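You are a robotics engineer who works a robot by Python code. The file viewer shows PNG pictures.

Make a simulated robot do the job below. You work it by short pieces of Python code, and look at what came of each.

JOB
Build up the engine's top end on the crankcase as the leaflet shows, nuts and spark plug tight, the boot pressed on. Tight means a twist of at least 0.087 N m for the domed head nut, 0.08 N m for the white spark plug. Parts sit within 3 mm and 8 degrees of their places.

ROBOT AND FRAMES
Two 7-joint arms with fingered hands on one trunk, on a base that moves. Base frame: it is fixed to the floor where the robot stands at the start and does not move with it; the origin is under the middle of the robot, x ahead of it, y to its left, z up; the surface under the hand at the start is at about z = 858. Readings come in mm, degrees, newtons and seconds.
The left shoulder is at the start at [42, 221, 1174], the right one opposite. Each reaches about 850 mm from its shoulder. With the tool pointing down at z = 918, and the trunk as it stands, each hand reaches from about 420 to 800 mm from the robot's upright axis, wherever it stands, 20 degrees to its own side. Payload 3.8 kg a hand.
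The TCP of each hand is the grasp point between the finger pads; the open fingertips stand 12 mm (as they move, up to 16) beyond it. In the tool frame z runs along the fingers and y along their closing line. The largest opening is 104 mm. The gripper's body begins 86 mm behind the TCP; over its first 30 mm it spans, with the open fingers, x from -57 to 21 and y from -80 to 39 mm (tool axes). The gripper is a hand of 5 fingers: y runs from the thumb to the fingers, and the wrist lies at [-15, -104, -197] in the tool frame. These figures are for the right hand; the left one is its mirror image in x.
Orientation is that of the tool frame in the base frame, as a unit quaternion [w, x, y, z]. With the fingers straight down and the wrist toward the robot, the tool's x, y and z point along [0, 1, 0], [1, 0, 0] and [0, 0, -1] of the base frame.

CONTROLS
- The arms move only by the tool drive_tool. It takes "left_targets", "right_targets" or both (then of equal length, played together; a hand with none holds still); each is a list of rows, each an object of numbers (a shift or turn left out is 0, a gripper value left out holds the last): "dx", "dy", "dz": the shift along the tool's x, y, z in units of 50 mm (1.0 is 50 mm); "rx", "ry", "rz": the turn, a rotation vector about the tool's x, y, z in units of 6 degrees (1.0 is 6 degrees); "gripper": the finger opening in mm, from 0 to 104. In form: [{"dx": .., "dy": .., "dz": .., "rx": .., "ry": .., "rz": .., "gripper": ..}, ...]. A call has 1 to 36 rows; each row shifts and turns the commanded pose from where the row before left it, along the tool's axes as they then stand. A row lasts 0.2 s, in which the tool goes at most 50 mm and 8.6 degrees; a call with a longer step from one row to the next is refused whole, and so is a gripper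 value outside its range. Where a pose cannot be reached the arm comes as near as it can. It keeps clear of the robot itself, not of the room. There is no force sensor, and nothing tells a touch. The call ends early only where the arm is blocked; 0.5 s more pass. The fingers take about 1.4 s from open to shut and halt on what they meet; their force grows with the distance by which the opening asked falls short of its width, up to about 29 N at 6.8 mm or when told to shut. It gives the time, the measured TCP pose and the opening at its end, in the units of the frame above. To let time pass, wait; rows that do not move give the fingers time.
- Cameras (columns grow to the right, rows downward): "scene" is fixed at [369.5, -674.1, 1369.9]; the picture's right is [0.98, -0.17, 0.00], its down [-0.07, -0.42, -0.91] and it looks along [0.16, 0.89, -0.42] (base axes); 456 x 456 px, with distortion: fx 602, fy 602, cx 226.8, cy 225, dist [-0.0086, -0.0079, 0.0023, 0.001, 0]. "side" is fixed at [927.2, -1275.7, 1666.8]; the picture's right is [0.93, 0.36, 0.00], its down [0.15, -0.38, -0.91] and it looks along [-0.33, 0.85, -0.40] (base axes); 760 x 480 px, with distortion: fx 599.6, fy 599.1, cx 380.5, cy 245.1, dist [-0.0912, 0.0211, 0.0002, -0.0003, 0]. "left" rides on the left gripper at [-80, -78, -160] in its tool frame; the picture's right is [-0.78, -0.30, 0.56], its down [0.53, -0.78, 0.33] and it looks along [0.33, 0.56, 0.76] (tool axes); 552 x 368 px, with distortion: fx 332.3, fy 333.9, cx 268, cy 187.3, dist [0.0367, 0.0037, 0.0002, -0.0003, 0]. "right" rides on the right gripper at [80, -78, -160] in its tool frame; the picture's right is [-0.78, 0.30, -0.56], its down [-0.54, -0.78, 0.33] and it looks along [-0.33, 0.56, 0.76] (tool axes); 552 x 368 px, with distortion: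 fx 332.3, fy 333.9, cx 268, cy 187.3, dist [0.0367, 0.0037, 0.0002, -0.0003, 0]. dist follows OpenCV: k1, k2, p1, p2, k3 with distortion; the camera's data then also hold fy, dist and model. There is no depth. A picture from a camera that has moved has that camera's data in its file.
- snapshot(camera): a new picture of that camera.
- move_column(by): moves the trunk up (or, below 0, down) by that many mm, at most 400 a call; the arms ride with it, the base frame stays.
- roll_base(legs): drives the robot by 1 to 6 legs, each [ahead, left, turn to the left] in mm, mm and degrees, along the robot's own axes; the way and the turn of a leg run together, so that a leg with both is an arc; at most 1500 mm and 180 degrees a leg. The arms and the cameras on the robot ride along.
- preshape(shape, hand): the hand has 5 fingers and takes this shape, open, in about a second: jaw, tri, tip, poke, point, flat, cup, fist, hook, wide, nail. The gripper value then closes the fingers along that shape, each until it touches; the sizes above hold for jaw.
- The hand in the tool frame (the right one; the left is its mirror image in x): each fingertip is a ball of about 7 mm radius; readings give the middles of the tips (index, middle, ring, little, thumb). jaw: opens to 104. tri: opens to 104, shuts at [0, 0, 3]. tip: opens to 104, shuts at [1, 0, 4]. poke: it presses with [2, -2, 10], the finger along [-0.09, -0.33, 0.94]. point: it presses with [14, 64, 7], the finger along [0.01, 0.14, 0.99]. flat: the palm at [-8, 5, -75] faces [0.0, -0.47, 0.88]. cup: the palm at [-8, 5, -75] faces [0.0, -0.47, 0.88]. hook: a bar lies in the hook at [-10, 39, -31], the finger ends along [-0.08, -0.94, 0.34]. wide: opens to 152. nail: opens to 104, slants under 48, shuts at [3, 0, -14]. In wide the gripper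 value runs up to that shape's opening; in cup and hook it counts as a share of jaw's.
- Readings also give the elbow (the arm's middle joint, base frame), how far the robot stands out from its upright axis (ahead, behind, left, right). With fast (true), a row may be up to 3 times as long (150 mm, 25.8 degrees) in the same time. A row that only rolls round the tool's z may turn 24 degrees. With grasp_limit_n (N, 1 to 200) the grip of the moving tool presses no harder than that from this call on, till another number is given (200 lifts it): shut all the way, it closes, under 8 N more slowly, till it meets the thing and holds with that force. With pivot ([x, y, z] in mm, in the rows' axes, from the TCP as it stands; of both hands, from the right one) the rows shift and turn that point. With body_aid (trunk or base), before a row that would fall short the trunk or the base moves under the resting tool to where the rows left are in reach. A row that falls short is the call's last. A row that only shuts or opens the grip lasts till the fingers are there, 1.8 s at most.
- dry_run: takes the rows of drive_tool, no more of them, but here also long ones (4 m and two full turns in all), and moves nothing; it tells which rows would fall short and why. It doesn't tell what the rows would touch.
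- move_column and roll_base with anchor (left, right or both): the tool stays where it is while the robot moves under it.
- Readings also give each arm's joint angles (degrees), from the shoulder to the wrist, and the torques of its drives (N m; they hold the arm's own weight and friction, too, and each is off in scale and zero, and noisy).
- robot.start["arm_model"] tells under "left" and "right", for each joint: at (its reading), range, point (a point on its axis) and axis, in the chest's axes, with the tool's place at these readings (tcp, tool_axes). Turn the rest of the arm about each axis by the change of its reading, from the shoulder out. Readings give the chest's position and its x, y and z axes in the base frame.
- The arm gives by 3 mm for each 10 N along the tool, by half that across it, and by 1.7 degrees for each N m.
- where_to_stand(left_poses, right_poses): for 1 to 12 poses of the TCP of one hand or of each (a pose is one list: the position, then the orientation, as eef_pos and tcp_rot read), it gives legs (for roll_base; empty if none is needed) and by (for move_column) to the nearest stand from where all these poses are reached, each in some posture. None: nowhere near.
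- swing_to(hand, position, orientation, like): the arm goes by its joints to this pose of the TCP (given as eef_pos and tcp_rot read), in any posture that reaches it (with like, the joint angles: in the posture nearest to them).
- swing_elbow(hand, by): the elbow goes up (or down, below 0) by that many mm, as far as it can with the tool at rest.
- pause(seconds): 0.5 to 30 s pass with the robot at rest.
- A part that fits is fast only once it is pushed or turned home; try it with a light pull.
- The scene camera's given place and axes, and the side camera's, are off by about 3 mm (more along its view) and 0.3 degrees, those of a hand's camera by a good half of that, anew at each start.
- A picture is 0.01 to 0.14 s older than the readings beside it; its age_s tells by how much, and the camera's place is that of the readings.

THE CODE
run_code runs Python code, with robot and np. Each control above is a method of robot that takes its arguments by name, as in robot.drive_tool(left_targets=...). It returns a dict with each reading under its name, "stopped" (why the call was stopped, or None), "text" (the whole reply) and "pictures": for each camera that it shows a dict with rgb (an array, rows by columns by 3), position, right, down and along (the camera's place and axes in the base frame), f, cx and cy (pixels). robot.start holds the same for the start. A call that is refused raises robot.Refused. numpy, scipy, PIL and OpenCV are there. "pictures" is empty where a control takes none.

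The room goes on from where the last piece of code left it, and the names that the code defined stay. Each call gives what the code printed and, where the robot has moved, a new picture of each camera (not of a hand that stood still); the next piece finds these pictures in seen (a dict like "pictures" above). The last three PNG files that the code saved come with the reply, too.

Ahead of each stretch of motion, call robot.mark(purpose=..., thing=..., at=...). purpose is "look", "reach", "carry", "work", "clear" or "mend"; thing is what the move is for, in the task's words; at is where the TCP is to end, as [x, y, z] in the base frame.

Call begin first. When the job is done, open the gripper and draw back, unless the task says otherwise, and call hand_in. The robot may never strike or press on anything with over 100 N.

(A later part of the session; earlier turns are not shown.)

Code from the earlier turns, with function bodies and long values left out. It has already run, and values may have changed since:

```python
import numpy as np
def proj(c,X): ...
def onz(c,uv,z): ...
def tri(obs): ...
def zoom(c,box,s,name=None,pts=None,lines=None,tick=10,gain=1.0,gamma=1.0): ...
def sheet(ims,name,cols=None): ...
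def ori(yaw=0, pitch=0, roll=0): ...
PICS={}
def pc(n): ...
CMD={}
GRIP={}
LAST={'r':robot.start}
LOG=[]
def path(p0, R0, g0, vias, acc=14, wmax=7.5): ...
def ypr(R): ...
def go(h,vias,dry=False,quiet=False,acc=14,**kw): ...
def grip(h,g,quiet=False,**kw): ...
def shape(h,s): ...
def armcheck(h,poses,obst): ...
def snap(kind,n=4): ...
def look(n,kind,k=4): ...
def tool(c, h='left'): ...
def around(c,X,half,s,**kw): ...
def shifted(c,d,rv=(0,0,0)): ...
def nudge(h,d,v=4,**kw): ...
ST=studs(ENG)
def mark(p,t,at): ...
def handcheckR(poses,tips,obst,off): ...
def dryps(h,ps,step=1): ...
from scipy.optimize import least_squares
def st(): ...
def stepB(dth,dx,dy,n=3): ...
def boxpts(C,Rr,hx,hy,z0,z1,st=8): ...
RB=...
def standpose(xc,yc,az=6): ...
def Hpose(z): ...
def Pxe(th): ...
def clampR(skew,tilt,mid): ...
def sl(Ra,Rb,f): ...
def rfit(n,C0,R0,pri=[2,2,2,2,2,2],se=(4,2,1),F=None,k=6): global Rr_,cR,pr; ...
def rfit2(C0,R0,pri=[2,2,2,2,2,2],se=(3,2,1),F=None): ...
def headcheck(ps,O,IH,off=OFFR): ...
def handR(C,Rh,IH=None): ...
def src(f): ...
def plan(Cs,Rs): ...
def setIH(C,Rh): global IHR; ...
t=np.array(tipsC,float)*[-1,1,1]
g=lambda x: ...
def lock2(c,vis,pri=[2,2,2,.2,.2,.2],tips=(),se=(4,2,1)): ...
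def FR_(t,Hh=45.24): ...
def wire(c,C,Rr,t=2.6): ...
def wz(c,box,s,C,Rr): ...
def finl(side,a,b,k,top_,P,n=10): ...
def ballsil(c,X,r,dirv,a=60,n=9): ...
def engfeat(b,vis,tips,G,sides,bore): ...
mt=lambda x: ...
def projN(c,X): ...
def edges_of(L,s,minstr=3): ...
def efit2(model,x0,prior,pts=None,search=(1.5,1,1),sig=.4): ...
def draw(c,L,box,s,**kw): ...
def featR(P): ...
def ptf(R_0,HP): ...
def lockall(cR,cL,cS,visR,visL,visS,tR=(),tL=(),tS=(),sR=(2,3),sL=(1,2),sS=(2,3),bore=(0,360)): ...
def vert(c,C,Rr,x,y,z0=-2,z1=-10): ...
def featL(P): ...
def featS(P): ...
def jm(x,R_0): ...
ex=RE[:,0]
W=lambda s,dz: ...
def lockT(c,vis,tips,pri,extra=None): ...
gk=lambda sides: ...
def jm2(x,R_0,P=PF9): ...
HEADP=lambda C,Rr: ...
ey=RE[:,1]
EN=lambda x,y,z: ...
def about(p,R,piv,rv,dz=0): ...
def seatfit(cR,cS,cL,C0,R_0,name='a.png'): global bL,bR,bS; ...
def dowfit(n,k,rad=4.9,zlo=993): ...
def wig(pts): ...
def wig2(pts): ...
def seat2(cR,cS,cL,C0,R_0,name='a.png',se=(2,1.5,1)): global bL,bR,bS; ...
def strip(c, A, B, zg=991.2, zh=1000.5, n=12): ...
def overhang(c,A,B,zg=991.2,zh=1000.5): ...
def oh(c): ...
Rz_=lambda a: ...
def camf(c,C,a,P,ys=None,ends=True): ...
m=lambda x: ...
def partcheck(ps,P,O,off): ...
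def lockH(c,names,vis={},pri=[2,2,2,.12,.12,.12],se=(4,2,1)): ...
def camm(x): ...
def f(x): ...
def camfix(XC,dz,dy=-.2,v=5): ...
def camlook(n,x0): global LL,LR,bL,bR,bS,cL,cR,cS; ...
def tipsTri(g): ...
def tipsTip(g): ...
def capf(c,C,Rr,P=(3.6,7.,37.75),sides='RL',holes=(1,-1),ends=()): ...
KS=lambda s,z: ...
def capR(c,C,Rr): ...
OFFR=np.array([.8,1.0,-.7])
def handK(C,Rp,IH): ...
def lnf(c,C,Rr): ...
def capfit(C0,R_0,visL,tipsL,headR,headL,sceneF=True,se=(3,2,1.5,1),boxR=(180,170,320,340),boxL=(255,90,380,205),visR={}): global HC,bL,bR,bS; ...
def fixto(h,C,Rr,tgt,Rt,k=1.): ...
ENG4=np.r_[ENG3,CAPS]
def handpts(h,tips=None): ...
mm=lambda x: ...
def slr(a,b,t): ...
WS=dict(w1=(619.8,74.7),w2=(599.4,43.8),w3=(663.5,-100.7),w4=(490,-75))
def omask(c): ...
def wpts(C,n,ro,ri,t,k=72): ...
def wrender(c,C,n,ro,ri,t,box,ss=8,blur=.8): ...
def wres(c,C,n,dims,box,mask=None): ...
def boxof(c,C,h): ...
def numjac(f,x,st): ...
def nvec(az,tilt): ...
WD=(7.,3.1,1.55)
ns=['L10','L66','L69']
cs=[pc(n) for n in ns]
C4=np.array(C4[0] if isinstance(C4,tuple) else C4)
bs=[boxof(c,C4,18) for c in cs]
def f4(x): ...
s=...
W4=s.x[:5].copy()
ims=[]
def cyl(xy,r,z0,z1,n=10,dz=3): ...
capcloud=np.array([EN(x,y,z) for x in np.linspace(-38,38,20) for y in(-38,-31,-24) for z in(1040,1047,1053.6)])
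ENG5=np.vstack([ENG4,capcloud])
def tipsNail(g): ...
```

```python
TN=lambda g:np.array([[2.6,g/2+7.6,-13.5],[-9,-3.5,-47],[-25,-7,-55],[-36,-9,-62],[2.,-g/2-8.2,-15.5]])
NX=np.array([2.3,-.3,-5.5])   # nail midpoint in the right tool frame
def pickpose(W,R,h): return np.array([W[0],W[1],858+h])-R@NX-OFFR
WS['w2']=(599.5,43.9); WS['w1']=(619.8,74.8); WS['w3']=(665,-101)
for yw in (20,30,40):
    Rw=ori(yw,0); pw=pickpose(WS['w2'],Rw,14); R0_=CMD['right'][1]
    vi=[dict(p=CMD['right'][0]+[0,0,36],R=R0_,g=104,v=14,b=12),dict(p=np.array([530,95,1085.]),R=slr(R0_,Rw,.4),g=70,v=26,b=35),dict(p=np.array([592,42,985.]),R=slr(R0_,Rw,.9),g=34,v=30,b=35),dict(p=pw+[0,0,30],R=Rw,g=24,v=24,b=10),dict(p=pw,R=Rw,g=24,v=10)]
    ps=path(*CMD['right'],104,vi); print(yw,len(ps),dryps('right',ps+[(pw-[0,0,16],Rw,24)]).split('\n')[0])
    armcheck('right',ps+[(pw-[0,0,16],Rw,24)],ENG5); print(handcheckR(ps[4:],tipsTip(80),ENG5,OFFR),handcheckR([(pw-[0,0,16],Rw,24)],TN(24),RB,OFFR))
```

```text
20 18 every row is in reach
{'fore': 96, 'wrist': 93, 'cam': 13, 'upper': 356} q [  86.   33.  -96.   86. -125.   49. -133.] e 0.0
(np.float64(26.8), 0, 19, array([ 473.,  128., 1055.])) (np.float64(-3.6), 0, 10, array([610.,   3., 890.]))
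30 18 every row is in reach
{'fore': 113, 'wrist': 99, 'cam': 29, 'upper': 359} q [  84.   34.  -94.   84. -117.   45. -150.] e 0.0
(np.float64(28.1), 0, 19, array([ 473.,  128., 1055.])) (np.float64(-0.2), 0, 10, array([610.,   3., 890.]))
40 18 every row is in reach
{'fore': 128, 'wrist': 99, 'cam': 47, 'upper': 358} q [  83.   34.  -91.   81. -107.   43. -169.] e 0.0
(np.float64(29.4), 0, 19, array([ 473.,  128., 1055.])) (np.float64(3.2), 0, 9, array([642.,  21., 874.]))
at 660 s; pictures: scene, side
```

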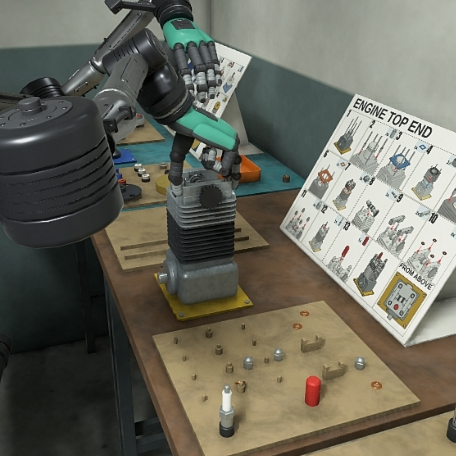

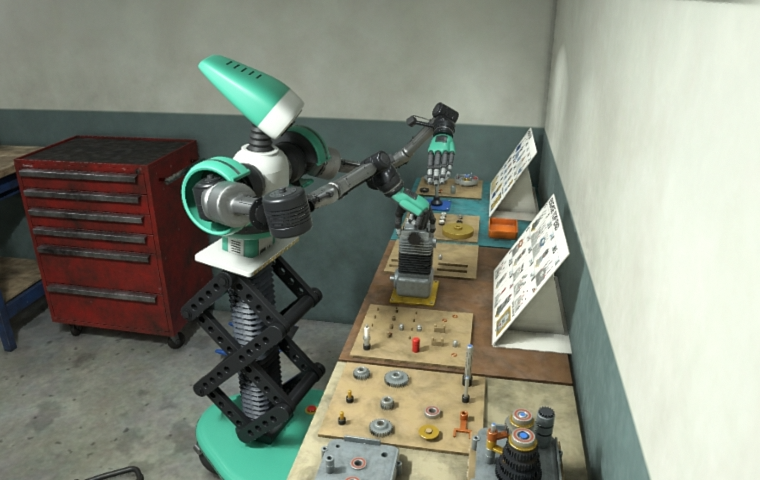

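```python
print([j['range'] for j in robot.start['arm_model']['right']['joints']] if 'joints' in robot.start['arm_model']['right'] else robot.start['arm_model']['right'])
def box(c,hx,hy,z0,z1): return np.array([[*(np.array(c)+ex[:2]*x+ey[:2]*y),z] for x in np.linspace(-hx,hx,int(hx/2)+2) for y in np.linspace(-hy,hy,3) for z in np.linspace(z0,z1,4)])
PEGS=np.vstack([cyl(p,2.2,858,866) for p in[(518.5,50),(526,9.5),(535,-30),(543,-72),(418.3,32.5),(427,-8),(435,-50),(442,-91)]]+[np.vstack([cyl(p,5,858,867),cyl(p,2.5,867,872)]) for p in[(467.3,41),(474.5,-.7),(482,-41),(490,-83)]]+[box((605,-12),19,5,858,878),box((617,-71),19,5,858,878)])
NUTS=dict(n1=(509,-37),n2=(552,-27),n3=(655,-61))
PLUG=np.vstack([cyl((460.2,-149.6),8,858,900),cyl((460.2,-149.6),5,900,926)]); BOOT=cyl((572.8,-115.9),9.5,858,892)
def board(): return np.vstack([PEGS,PLUG,BOOT]+[cyl(p,7,858,873) for p in NUTS.values()])
RB=board()
c=pc('R161'); L=[(c,PEGS[-176:])]
im=zoom(c,(0,0,552,368),2.5); 
from PIL import ImageDraw
d=ImageDraw.Draw(im)
for u,v in projN(c,RB): d.point(((u+.5)*2.5,(v+.5)*2.5),fill=(255,0,0))
im.save('a.png')
for k,yws in (('w2',(35,)),('w1',(35,42,48))):
  for yw in yws:
    Rw=ori(yw,0); pw=pickpose(WS[k],Rw,14); R0_=CMD['right'][1]
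    vi=[dict(p=CMD['right'][0]+[0,0,36],R=R0_,g=104,v=14,b=12),dict(p=np.array([530,95,1085.]),R=slr(R0_,Rw,.4),g=70,v=26,b=35),dict(p=np.array([*(pw[:2]-[6,2]),985.]),R=slr(R0_,Rw,.9),g=34,v=30,b=35),dict(p=pw+[0,0,30],R=Rw,g=24,v=24,b=10),dict(p=pw,R=Rw,g=24,v=10)]
    ps=path(*CMD['right'],104,vi); print(k,yw,len(ps),dryps('right',ps+[(pw-[0,0,16],Rw,24)]).split('\n')[0])
    armcheck('right',ps+[(pw-[0,0,16],Rw,24)],ENG5); print(handcheckR([(pw-[0,0,16],Rw,24)],TN(24),RB,OFFR))
```

```text
{'at': [109.22, 40.26, -53.28, 99.26, -105.99, 112.26, -130.12], 'range': [[-66.0, 170.0], [-23.0, 147.0], [-147.0, 147.0], [2.0, 144.0], [-164.0, 164.0], [-115.0, 115.0], [-172.0, 172.0]], 'point': [[39.7, -152.1, 0.2], [39.7, -221.1, 0.2], [102.8, -277.8, 22.3], [258.7, -391.8, 95.4], [299.2, -333.4, 178.1], [337.7, -175.6, 331.0], [375.5, -175.6, 291.0]], 'axis': [[0.0, -1.0, 0.0], [0.3295, 0.0, -0.9442], [0.7205, -0.6462, 0.2514], [-0.6289, -0.4564, 0.6294], [0.1723, 0.7077, 0.6852], [-0.5556, 0.6442, -0.5256], [0.6876, 0.0005, -0.7261]], 'slides': [False, False, False, False, False, False, False], 'tcp': [463.6, -160.5, 146.7], 'tool_axes': [[-0.0005, 1.0, 0.0002], [0.9937, 0.0005, 0.1121], [0.1121, 0.0003, -0.9937]]}
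w2 35 18 every row is in reach
{'fore': 121, 'wrist': 99, 'cam': 38, 'upper': 359} q [  84.   34.  -93.   83. -112.   43. -159.] e 0.0
(np.float64(11.7), 0, 10, array([623.,  -4., 878.]))
w1 35 18 every row is in reach
{'fore': 95, 'wrist': 90, 'cam': 11, 'upper': 324} q [  84.   27.  -92.   75. -110.   44. -161.] e 0.3
(np.float64(40.7), 0, 10, array([623.,  -4., 878.]))
w1 42 18 right hand would fall short: row 19 (row 19: joint 7 at its end (1 is at the shoulder); short by 16.0 mm and 0.0 degrees; another posture of the arm reaches the last pose; with body_aid the robot looks for a place from which the rows are in reach)
{'fore': 105, 'wrist': 96, 'cam': 24, 'upper': 325} q [  96.   25. -111.   72.  -90.   33. -171.] e 1.8
(np.float64(44.1), 0, 10, array([623.,  -4., 878.]))
w1 48 18 right hand would fall short: row 11, 12, 13, 14, 17 (row 11: joint 7 at its end (1 is at the shoulder); short by 10.0 mm and 1.0 degrees; another posture of the arm reaches the last pose; with body_aid the robot looks for a place from which the rows are in reach)
{'fore': 119, 'wrist': 99, 'cam': 35, 'upper': 335} q [ 103.   24. -122.   74.  -85.   26. -171.] e 29.4
(np.float64(43.1), 0, 20, array([604.,  -7., 878.]))
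at 664 s; pictures: scene, side, a.png
```

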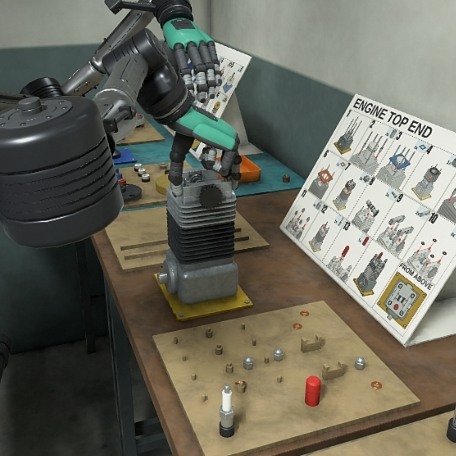

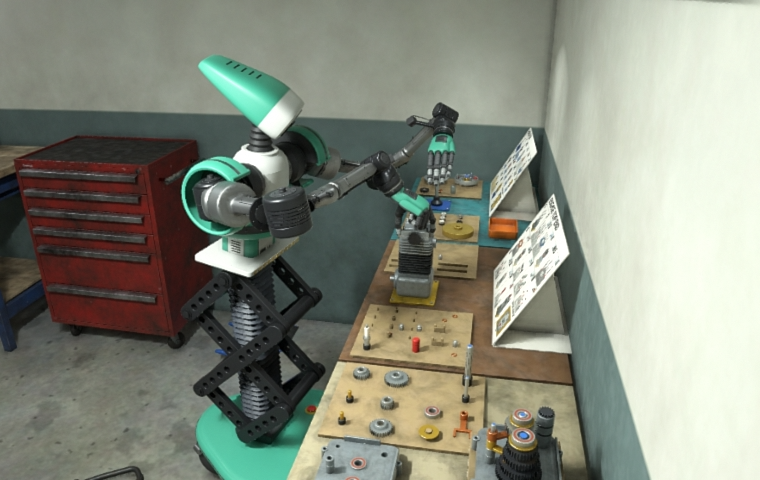

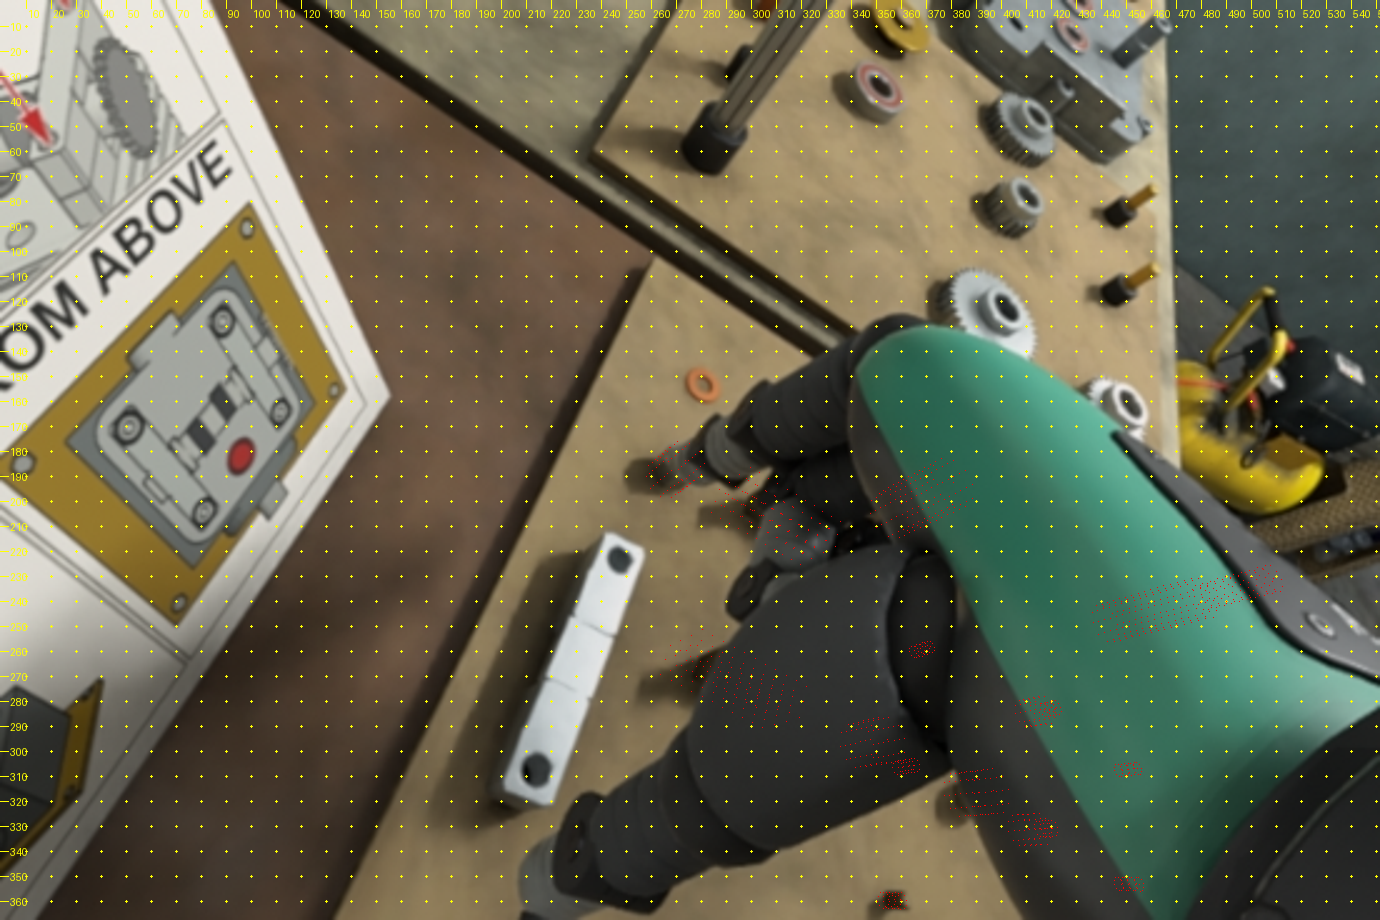

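```python
mark('clear','camshaft cap',CMD['right'][0]+[0,0,36])
r=shape('right','nail'); print(GRIP,r['right_gripper_width'] if r else None)
Rw=ori(35,0); pw=pickpose(WS['w2'],Rw,12); R0_=CMD['right'][1]
vi=[dict(p=CMD['right'][0]+[0,0,36],R=R0_,g=104,v=14,b=12),dict(p=np.array([530,95,1085.]),R=slr(R0_,Rw,.4),g=70,v=26,b=35),dict(p=np.array([592,42,985.]),R=slr(R0_,Rw,.9),g=34,v=30,b=35),dict(p=pw+[0,0,30],R=Rw,g=24,v=24,b=10),dict(p=pw,R=Rw,g=24,v=10)]
mark('reach','copper washer',pw-[0,0,13])
r=go('right',vi,grasp_limit_n=5)
cR=look('R167','right',6); cS=look('S167','scene',6); cL=look('L167','left',4)
sheet([zoom(cR,(190,190,320,340),6,gamma=.7),around(cS,np.array([*WS['w2'],865.]),40,11,gamma=.7)],'a.png'); draw(cL,[],(255,90,380,205),7.8,gamma=.7).save('b.png')
```

```text
right t 664.9 cmd [ 480.57  148.24 1048.88] read-cmd [-0.37  2.46 -0.68] rot [ 0.06  0.26 -0.01] ypr [10.58  0.28  6.62] w 92.4 stop None
   q [104.6, 27.6, -86.8, 109.2, -114.3, 77.3, -104.0] tq [12.94, -1.44, 6.52, -1.79, -0.56, -0.34, -0.15] chest [3.3, 107.0, 1179.3]
   tips [[-0.1, 56.5, 3.1], [-9.2, -3.8, -49.6], [-24.9, -5.9, -59.1], [-37.0, -8.4, -64.9], [0.0, -57.9, 2.3]]
{'left': 104, 'right': 104} 92.4
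right t 669.3 cmd [600.26  41.19 865.2 ] read-cmd [ 1.14  2.71 -1.8 ] rot [0.21 0.41 0.08] ypr [35.08  0.21  0.41] w 24.4 stop None
   q [83.9, 34.2, -90.9, 82.8, -110.9, 45.4, -160.3] tq [15.59, -0.76, 6.13, 0.51, -0.1, -0.7, -0.09] chest [3.2, 107.0, 1179.3]
   tips [[3.4, 19.2, -14.3], [-9.1, -3.9, -47.0], [-24.9, -7.3, -53.8], [-37.6, -7.9, -61.6], [2.9, -19.5, -15.1]]
at 672 s; pictures: scene, right, side, a.png, b.png
```

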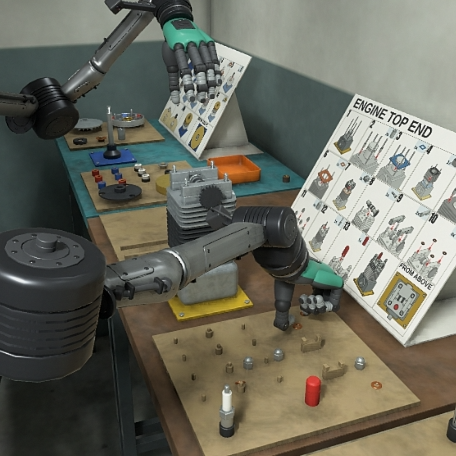

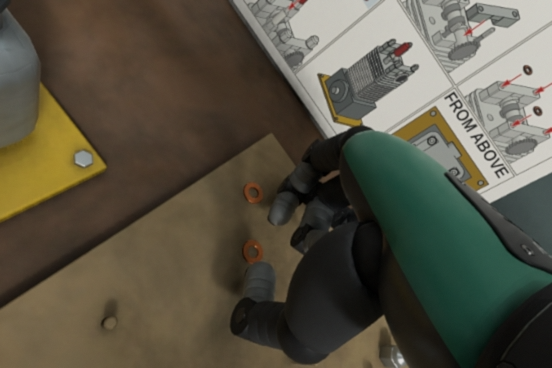

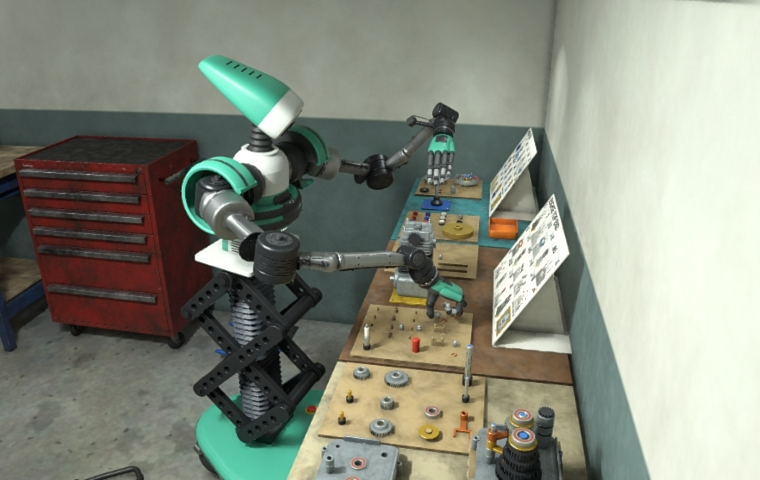

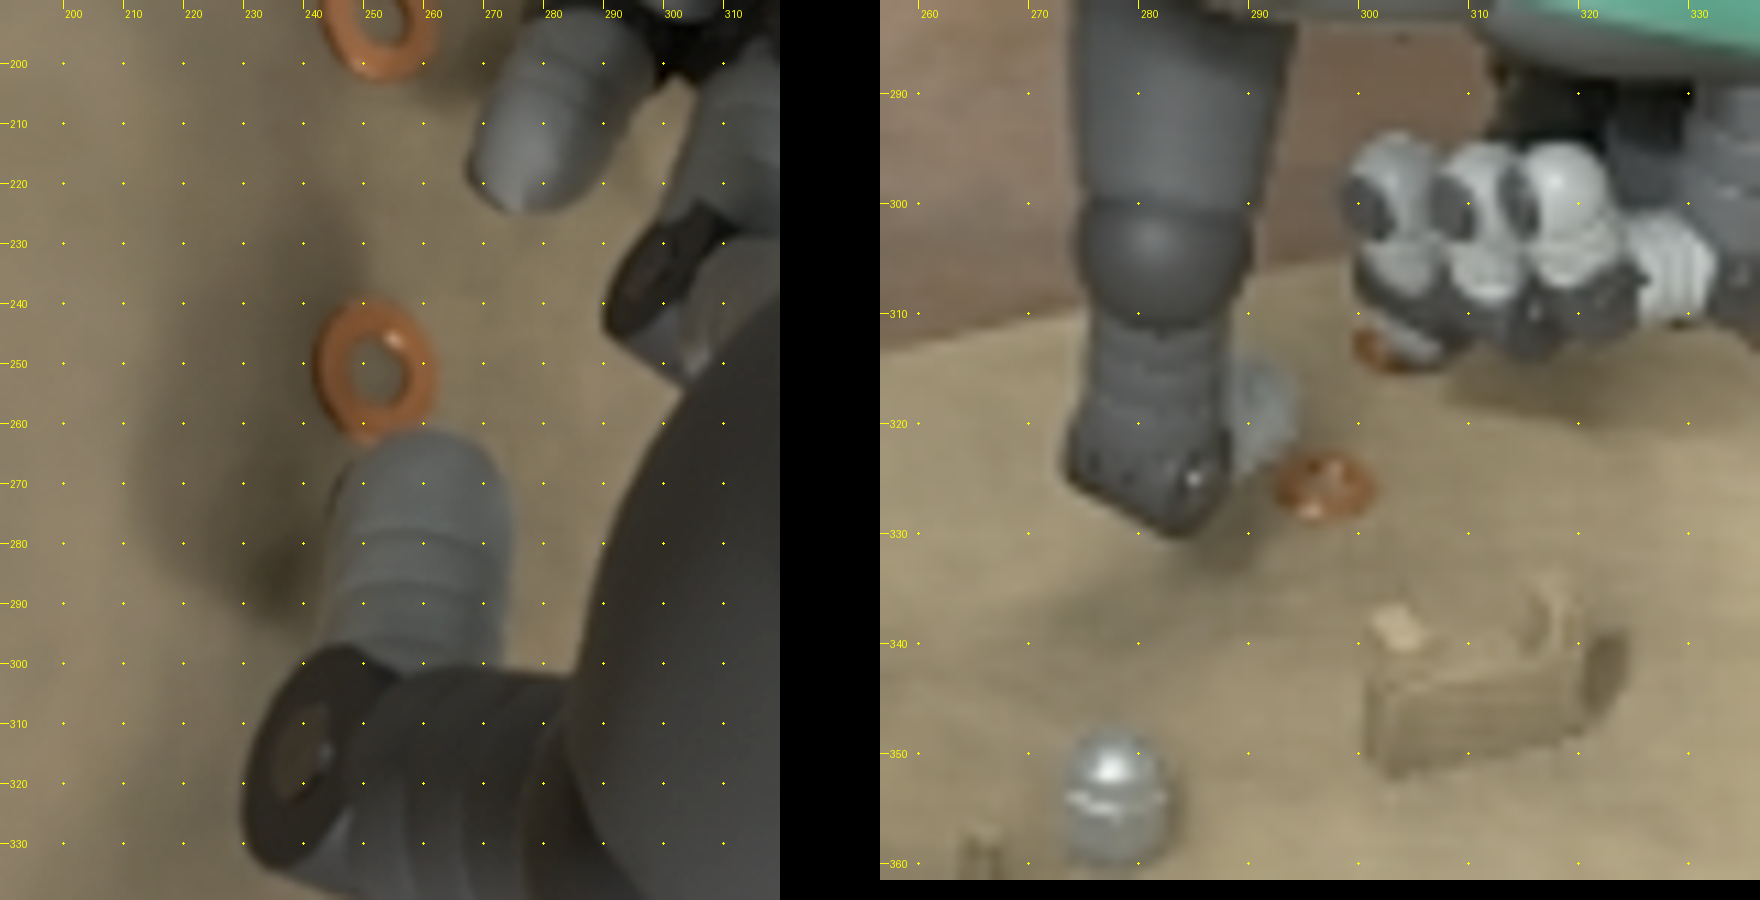

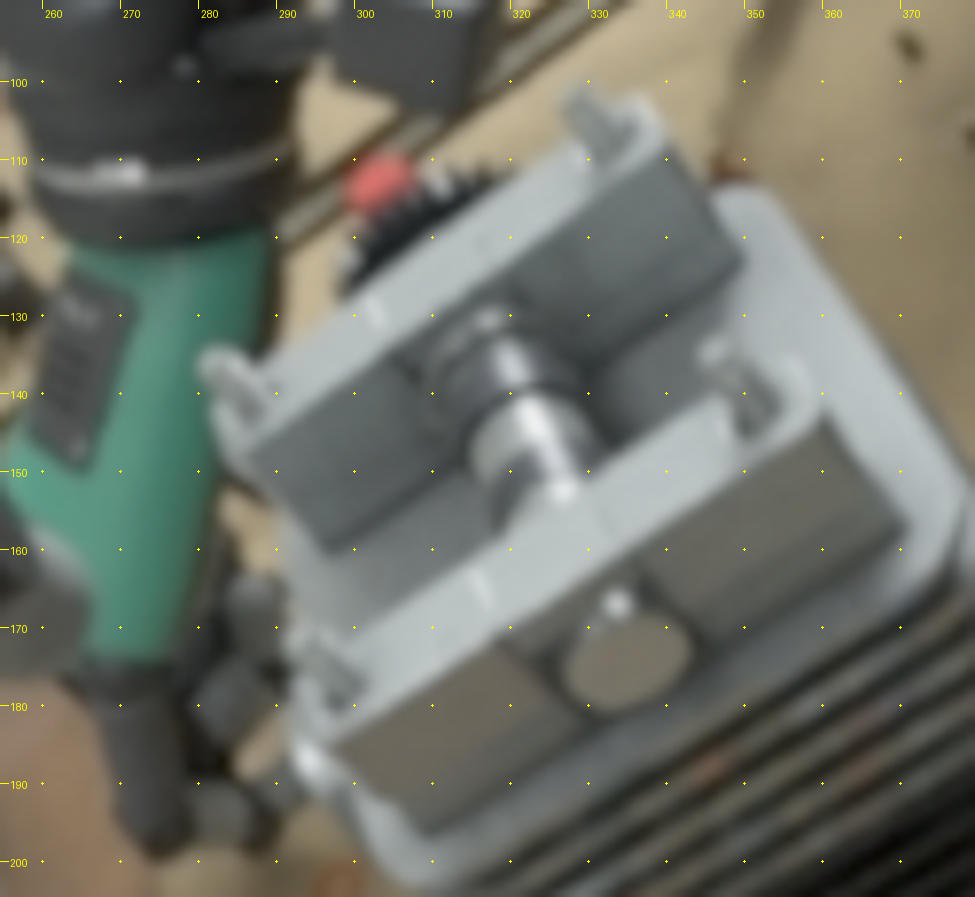

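```python
def wflat(c,W0,h=16,mask=None):
    b=boxof(c,np.array([*W0,859.]),h); f=lambda x:wres(c,np.array([x[0],x[1],858.8]),np.array([0,0,1.]),(x[2],3.05,1.55),b,None if mask is None else mask(b))
    s=least_squares(f,[*W0,7.],jac=lambda x:numjac(f,x,[.1]*3)); return s.x
pT,RT=tool(PICS['R167'][1][0] if isinstance(PICS['R167'][1],list) else PICS['R167'][1],'right'); print(pT,ypr(RT),pT-CMD['right'][0])
W=onz(cR,(252,251.5),859.2); print(W)
x=wflat(cR,W[:2],14,lambda b:(np.mgrid[b[1]:b[3],b[0]:b[2]][0]<259).astype(float)); print('w2',x,'w1',wflat(cR,onz(cR,(252.5,193),859.2)[:2],14))
Wc=np.array([x[0],x[1],858.8]); print('in tool',(Wc-pT)@RT)
t=np.array(LAST['right_fingertips'] if 'right_fingertips' in LAST else LAST['right']['right_fingertips'])
L=[]
for i in(0,4):
    for c in (cR,cS):
        P=pT+RT@t[i]; vdir=P-c['position']; vdir/=np.linalg.norm(vdir); u=np.cross(vdir,[0,0,1]); u/=np.linalg.norm(u); v=np.cross(vdir,u); a=np.linspace(0,2*np.pi,30)
        L.append((c,P+7*(np.outer(np.cos(a),u)+np.outer(np.sin(a),v))))
for y in (12,-12.5):
    L.append((cR,pT+np.array([[-1,y,-5.5],[7,y,-5.5]])@RT.T)); L.append((cS,pT+np.array([[-1,y,-5.5],[7,y,-5.5]])@RT.T))
sheet([draw(cR,L,(210,190,320,340),6,gamma=.6),draw(cS,L,(265,295,325,345),18,gamma=.6)],'a.png')
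```

```text
[601.66  44.36 865.99] [35.23 -0.04  0.41] [1.39 3.17 0.79]
[599.47  44.83 859.2 ]
w2 [599.76  44.85   7.09] w1 [620.39  76.15   7.19]
in tool [ 1.44 -1.28  7.2 ]
Traceback (most recent call last):
  File "code345", line 8, in <module>
    t=np.array(LAST['right_fingertips'] if 'right_fingertips' in LAST else LAST['right']['right_fingertips'])
                                                                           ~~~~^^^^^^^^^
KeyError: 'right'
at 672 s; pictures: none, as the robot has not moved
```

```python
def lastr(): return [e for e in LOG[-1] if isinstance(e,dict)][0]
def ballo(c,P,r,n=30):
    vdir=P-c['position']; vdir=vdir/np.linalg.norm(vdir); u=np.cross(vdir,[0,0,1]); u/=np.linalg.norm(u); v=np.cross(vdir,u); a=np.linspace(0,2*np.pi,n); return (c,P+r*(np.outer(np.cos(a),u)+np.outer(np.sin(a),v)))
t=np.array(lastr()['right_fingertips']); bS=shifted(cS,[-.15,-1.48,.63])
L=[ballo(c,pT+RT@t[i],7) for i in(0,4) for c in(cR,bS)]
for y in (12,-12.5):
    for c in(cR,bS): L.append((c,pT+np.array([[-1,y,-5.5],[7,y,-5.5]])@RT.T))
sheet([draw(cR,L,(210,190,320,340),6,gamma=.6),draw(bS,L,(265,295,325,345),18,gamma=.6)],'a.png')
print((tri([(cR,(240.5,313)),(bS,(280.5,322))])[0]-pT)@RT)
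```

```text
[  5.31 -40.15 -13.22]
at 672 s; pictures: none, as the robot has not moved
```

View /workdir/runs/start0/a.png

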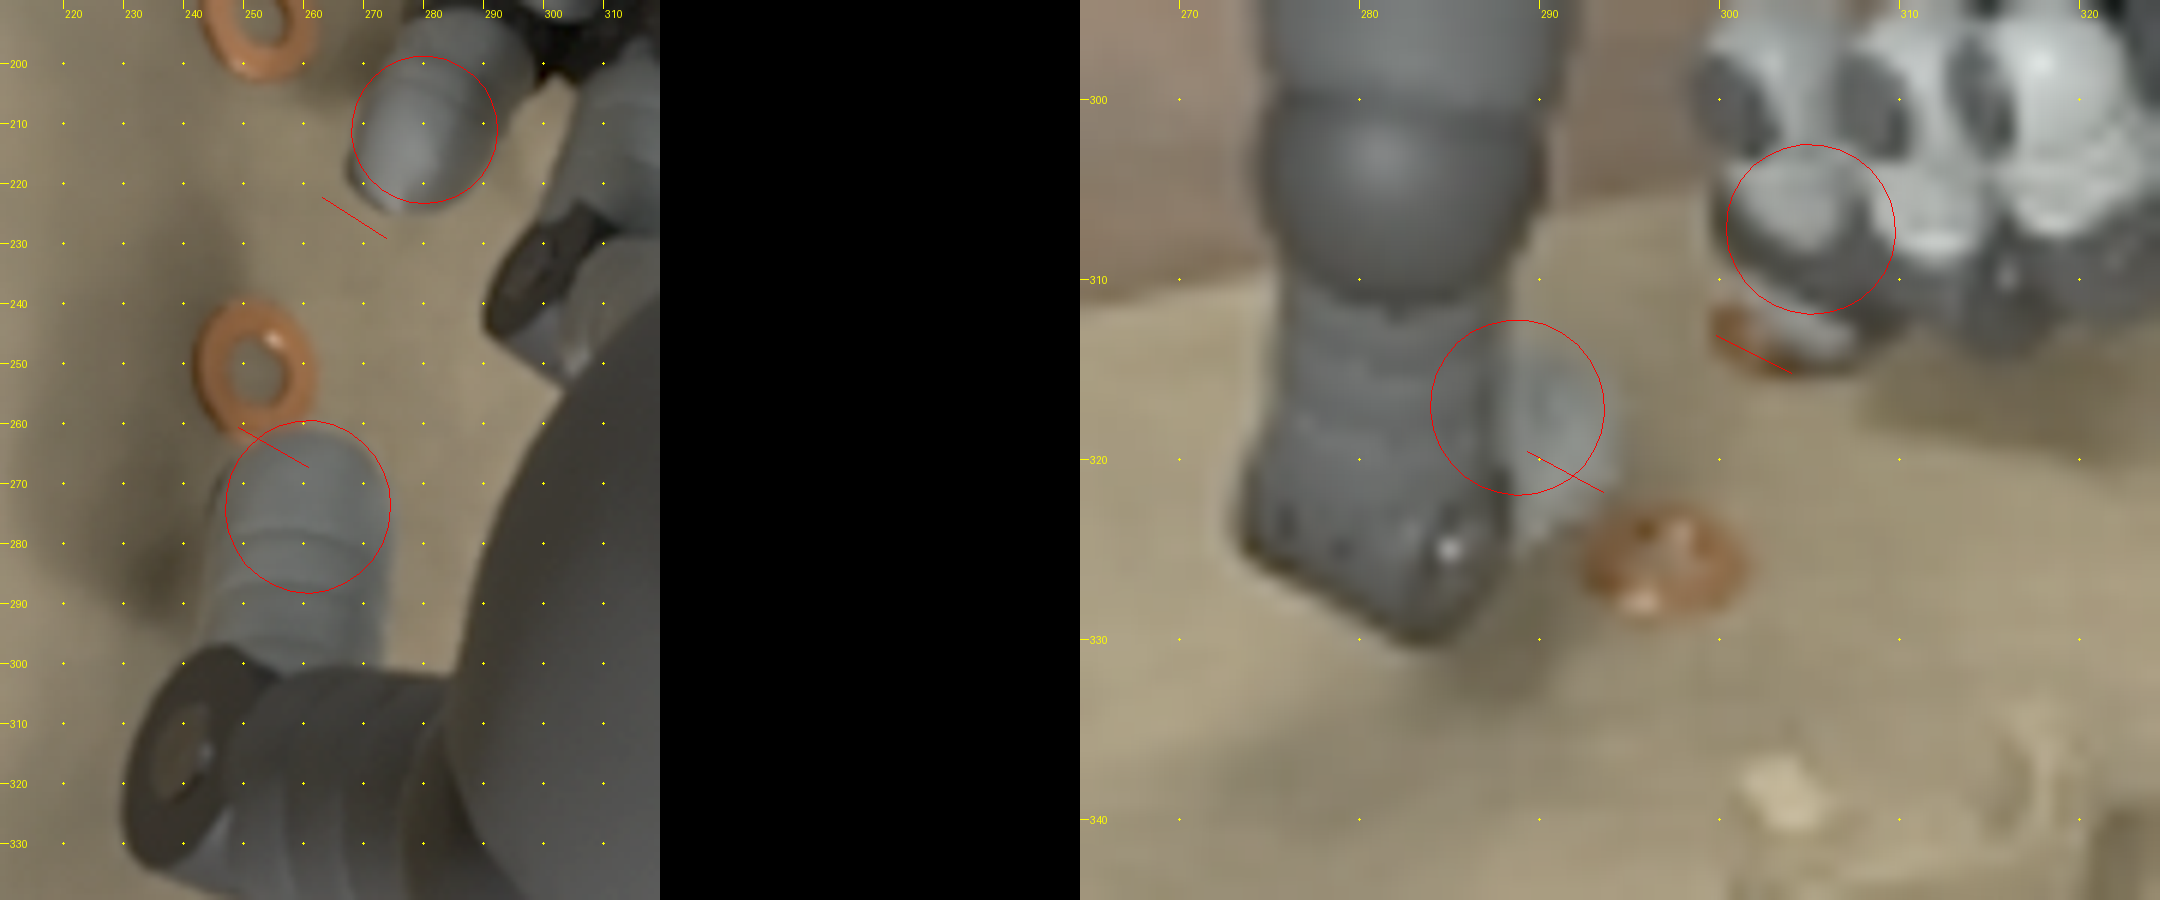

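```python
def toolof(n,h='right'):
    k=PICS[n][1]; return tool(k,h)
NX=np.array([3.2,-.2,-5.5])
d=Wc-(pT+RT@NX); d[2]=(858+3.0)-(pT+RT@NX)[2]; print(d)
r=nudge('right',d,v=6)
cR=look('R168','right',6); cS=look('S168','scene',6)
pT,RT=toolof('R168'); print(pT,pT-CMD['right'][0]); t=np.array(lastr()['right_fingertips'])
print('w1',wflat(cR,WS['w1'],14)); print('pred in tool',(Wc-pT)@RT, proj(cR,Wc))
D,_=wpts(Wc,np.array([0,0,1.]),*WD); L=[(cR,Wc+D*7+[0,0,.5]),(cR,Wc+D*3.5+[0,0,.7])]
sheet([draw(cR,L,(220,200,310,300),9,gamma=.6),draw(cS,[],(265,295,325,345),18,gamma=.6)],'a.png')
```

```text
[  0.09  -1.98 -10.51]
right t 674.6 cmd [600.35  39.21 854.69] read-cmd [ 2.05  3.29 -0.69] rot [0.16 0.3  0.13] ypr [35.13  0.16  0.3 ] w 24.4 stop None
   q [83.0, 33.9, -91.2, 82.1, -111.3, 44.3, -160.5] tq [15.06, -1.17, 6.49, 0.32, -0.15, -0.78, -0.07] chest [3.3, 106.9, 1179.3]
   tips [[3.4, 19.2, -14.3], [-9.1, -3.9, -47.0], [-24.9, -7.3, -53.8], [-37.6, -7.9, -61.6], [2.9, -19.5, -15.1]]
[602.99  43.03 854.11] [ 2.64  3.82 -0.58]
w1 [620.19  75.63   7.1 ]
pred in tool [ 3.38 -1.59 -4.67] [260.04 246.32]
at 676 s; pictures: scene, right, side
```

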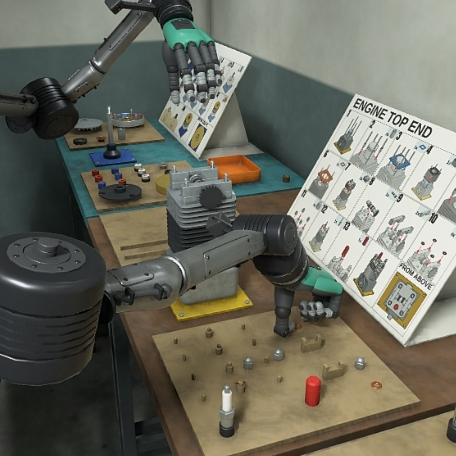

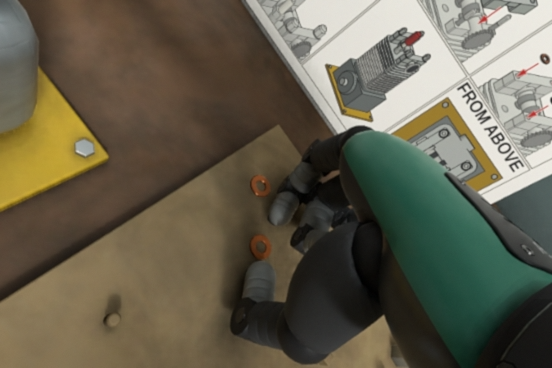

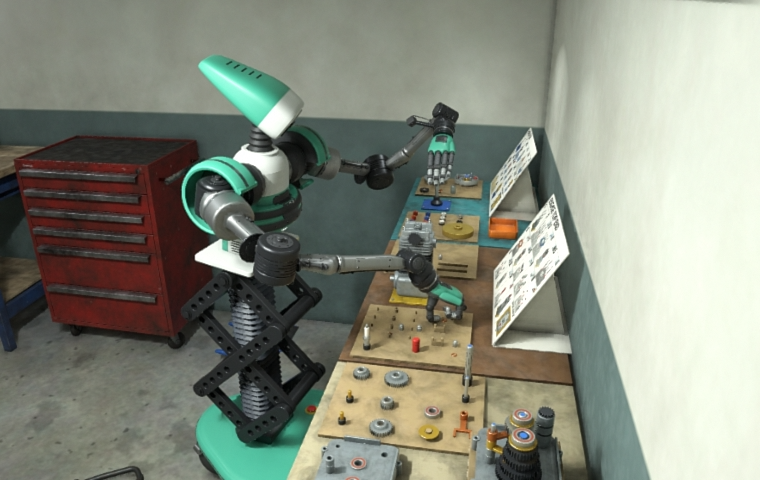

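View /workdir/runs/start0/a.png

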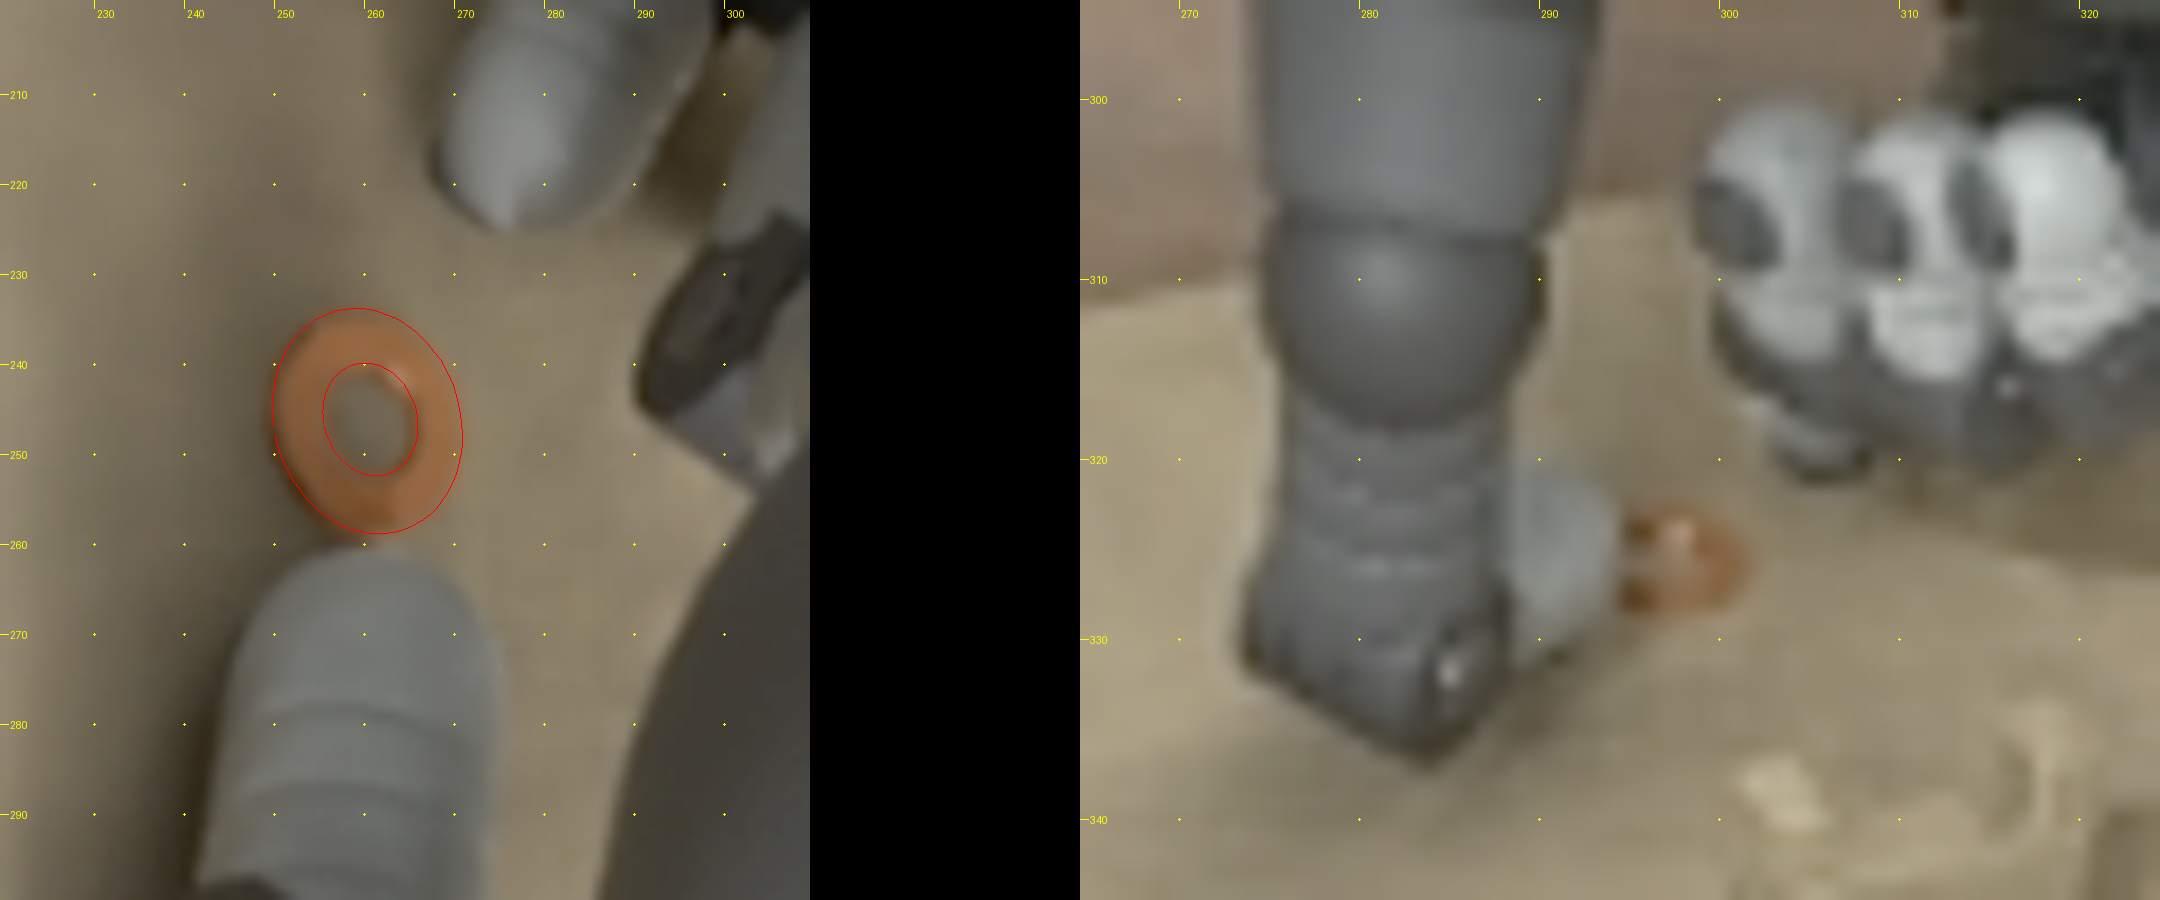

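```python
d=RT@np.array([0,-1.2,0]); d[2]=-4.0
r=nudge('right',d,v=3)
k=snap('right',1); PICS['R169']=('right',k); print(toolof('R169')[0])
r=grip('right',0,grasp_limit_n=5)
cR=look('R170','right',6); cS=look('S170','scene',6); pT,RT=toolof('R170'); print(pT)
sheet([draw(pc('R169'),[],(220,200,310,300),7,gamma=.6),draw(cR,[],(220,200,310,300),7,gamma=.6),draw(cS,[],(270,300,320,345),14,gamma=.6)],'a.png')
```

```text
right t 679.1 cmd [599.37  38.52 850.69] read-cmd [2.33 3.28 1.01] rot [0.41 0.04 0.08] ypr [35.07 -0.2   0.36] w 24.6 stop None
   q [82.7, 34.2, -91.3, 82.3, -111.8, 43.8, -160.1] tq [11.92, -0.59, 4.49, 0.24, 0.06, -0.14, -0.19] chest [3.0, 107.0, 1179.3]
   tips [[3.4, 19.2, -14.3], [-9.1, -3.9, -47.0], [-24.9, -7.3, -53.8], [-37.6, -7.9, -61.6], [2.9, -19.5, -15.1]]
[601.85  42.51 851.02]
right t 680.1 cmd [599.37  38.52 850.69] read-cmd [1.63 2.68 0.31] rot [0.41 0.04 0.08] ypr [35.07 -0.2   0.36] w 15.1 stop None
   q [82.7, 34.3, -91.3, 82.4, -111.8, 43.9, -160.2] tq [12.87, -1.29, 4.49, -0.41, -0.09, -0.3, -0.17] chest [2.1, 106.9, 1179.6]
   tips [[4.4, 13.1, -13.6], [-9.1, -3.9, -47.0], [-24.9, -7.3, -53.8], [-37.6, -7.9, -61.6], [3.5, -15.1, -15.1]]
[600.69  40.84 850.83]
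at 682 s; pictures: scene, right, side
```

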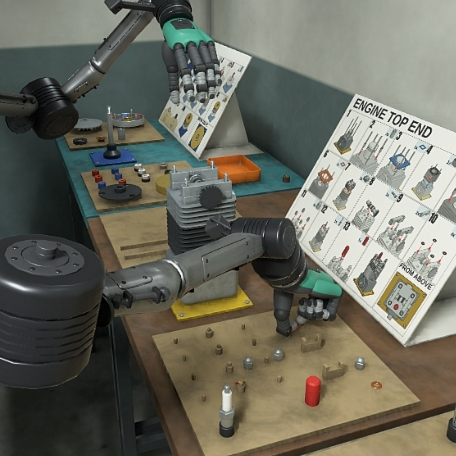

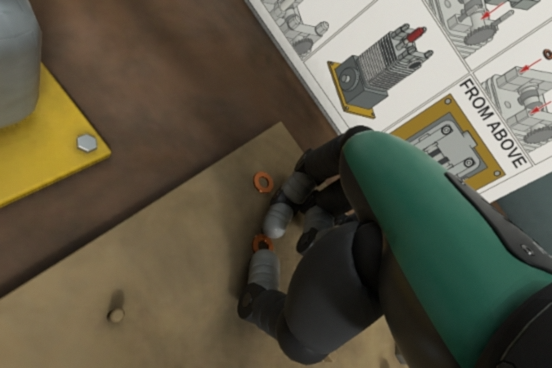

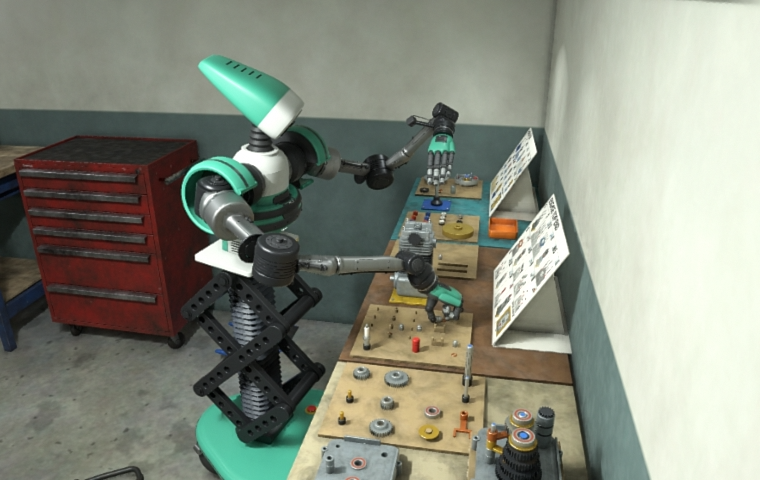

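View /workdir/runs/start0/a.png

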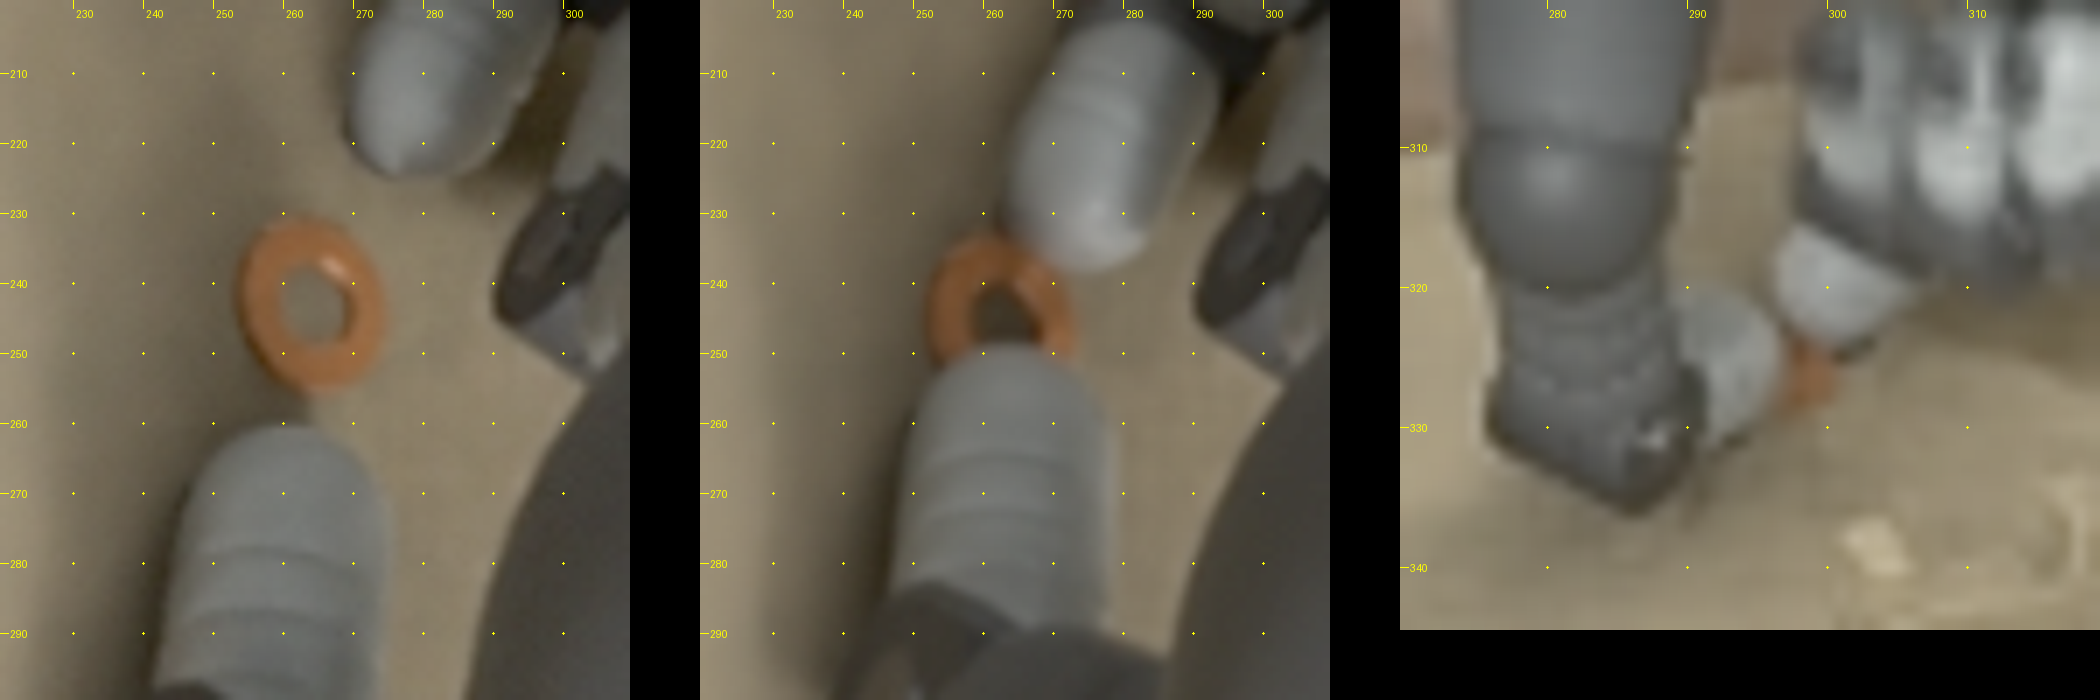

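```python
mark('carry','copper washer',[*ST['FL'],1052])
p=CMD['right'][0]
r=go('right',[dict(p=p+[0,0,2.4],v=.8,b=0),dict(p=p+[0,0,24],v=8)])
cR=look('R171','right',6); cS=look('S171','scene',6); pT,RT=toolof('R171'); print(pT)
sheet([draw(cR,[],(220,200,310,300),9,gamma=.6),draw(cS,[],(270,285,320,340),16,gamma=.6)],'w171.png')
```

```text
right t 683.8 cmd [599.37  38.52 874.69] read-cmd [ 0.63  1.78 -1.49] rot [0.36 0.2  0.08] ypr [35.08 -0.04  0.41] w 7.1 stop None
   q [84.6, 35.4, -90.4, 84.4, -110.4, 46.3, -160.3] tq [14.79, -1.52, 6.58, -0.02, -0.06, -0.66, -0.13] chest [3.6, 107.3, 1178.4]
   tips [[3.7, 9.8, -12.2], [-9.0, -3.2, -56.8], [-24.8, -6.1, -62.2], [-36.9, -5.5, -69.4], [2.7, -13.0, -15.1]]
[601.14  39.7  873.66]
at 685 s; pictures: scene, right, side, w171.png
```

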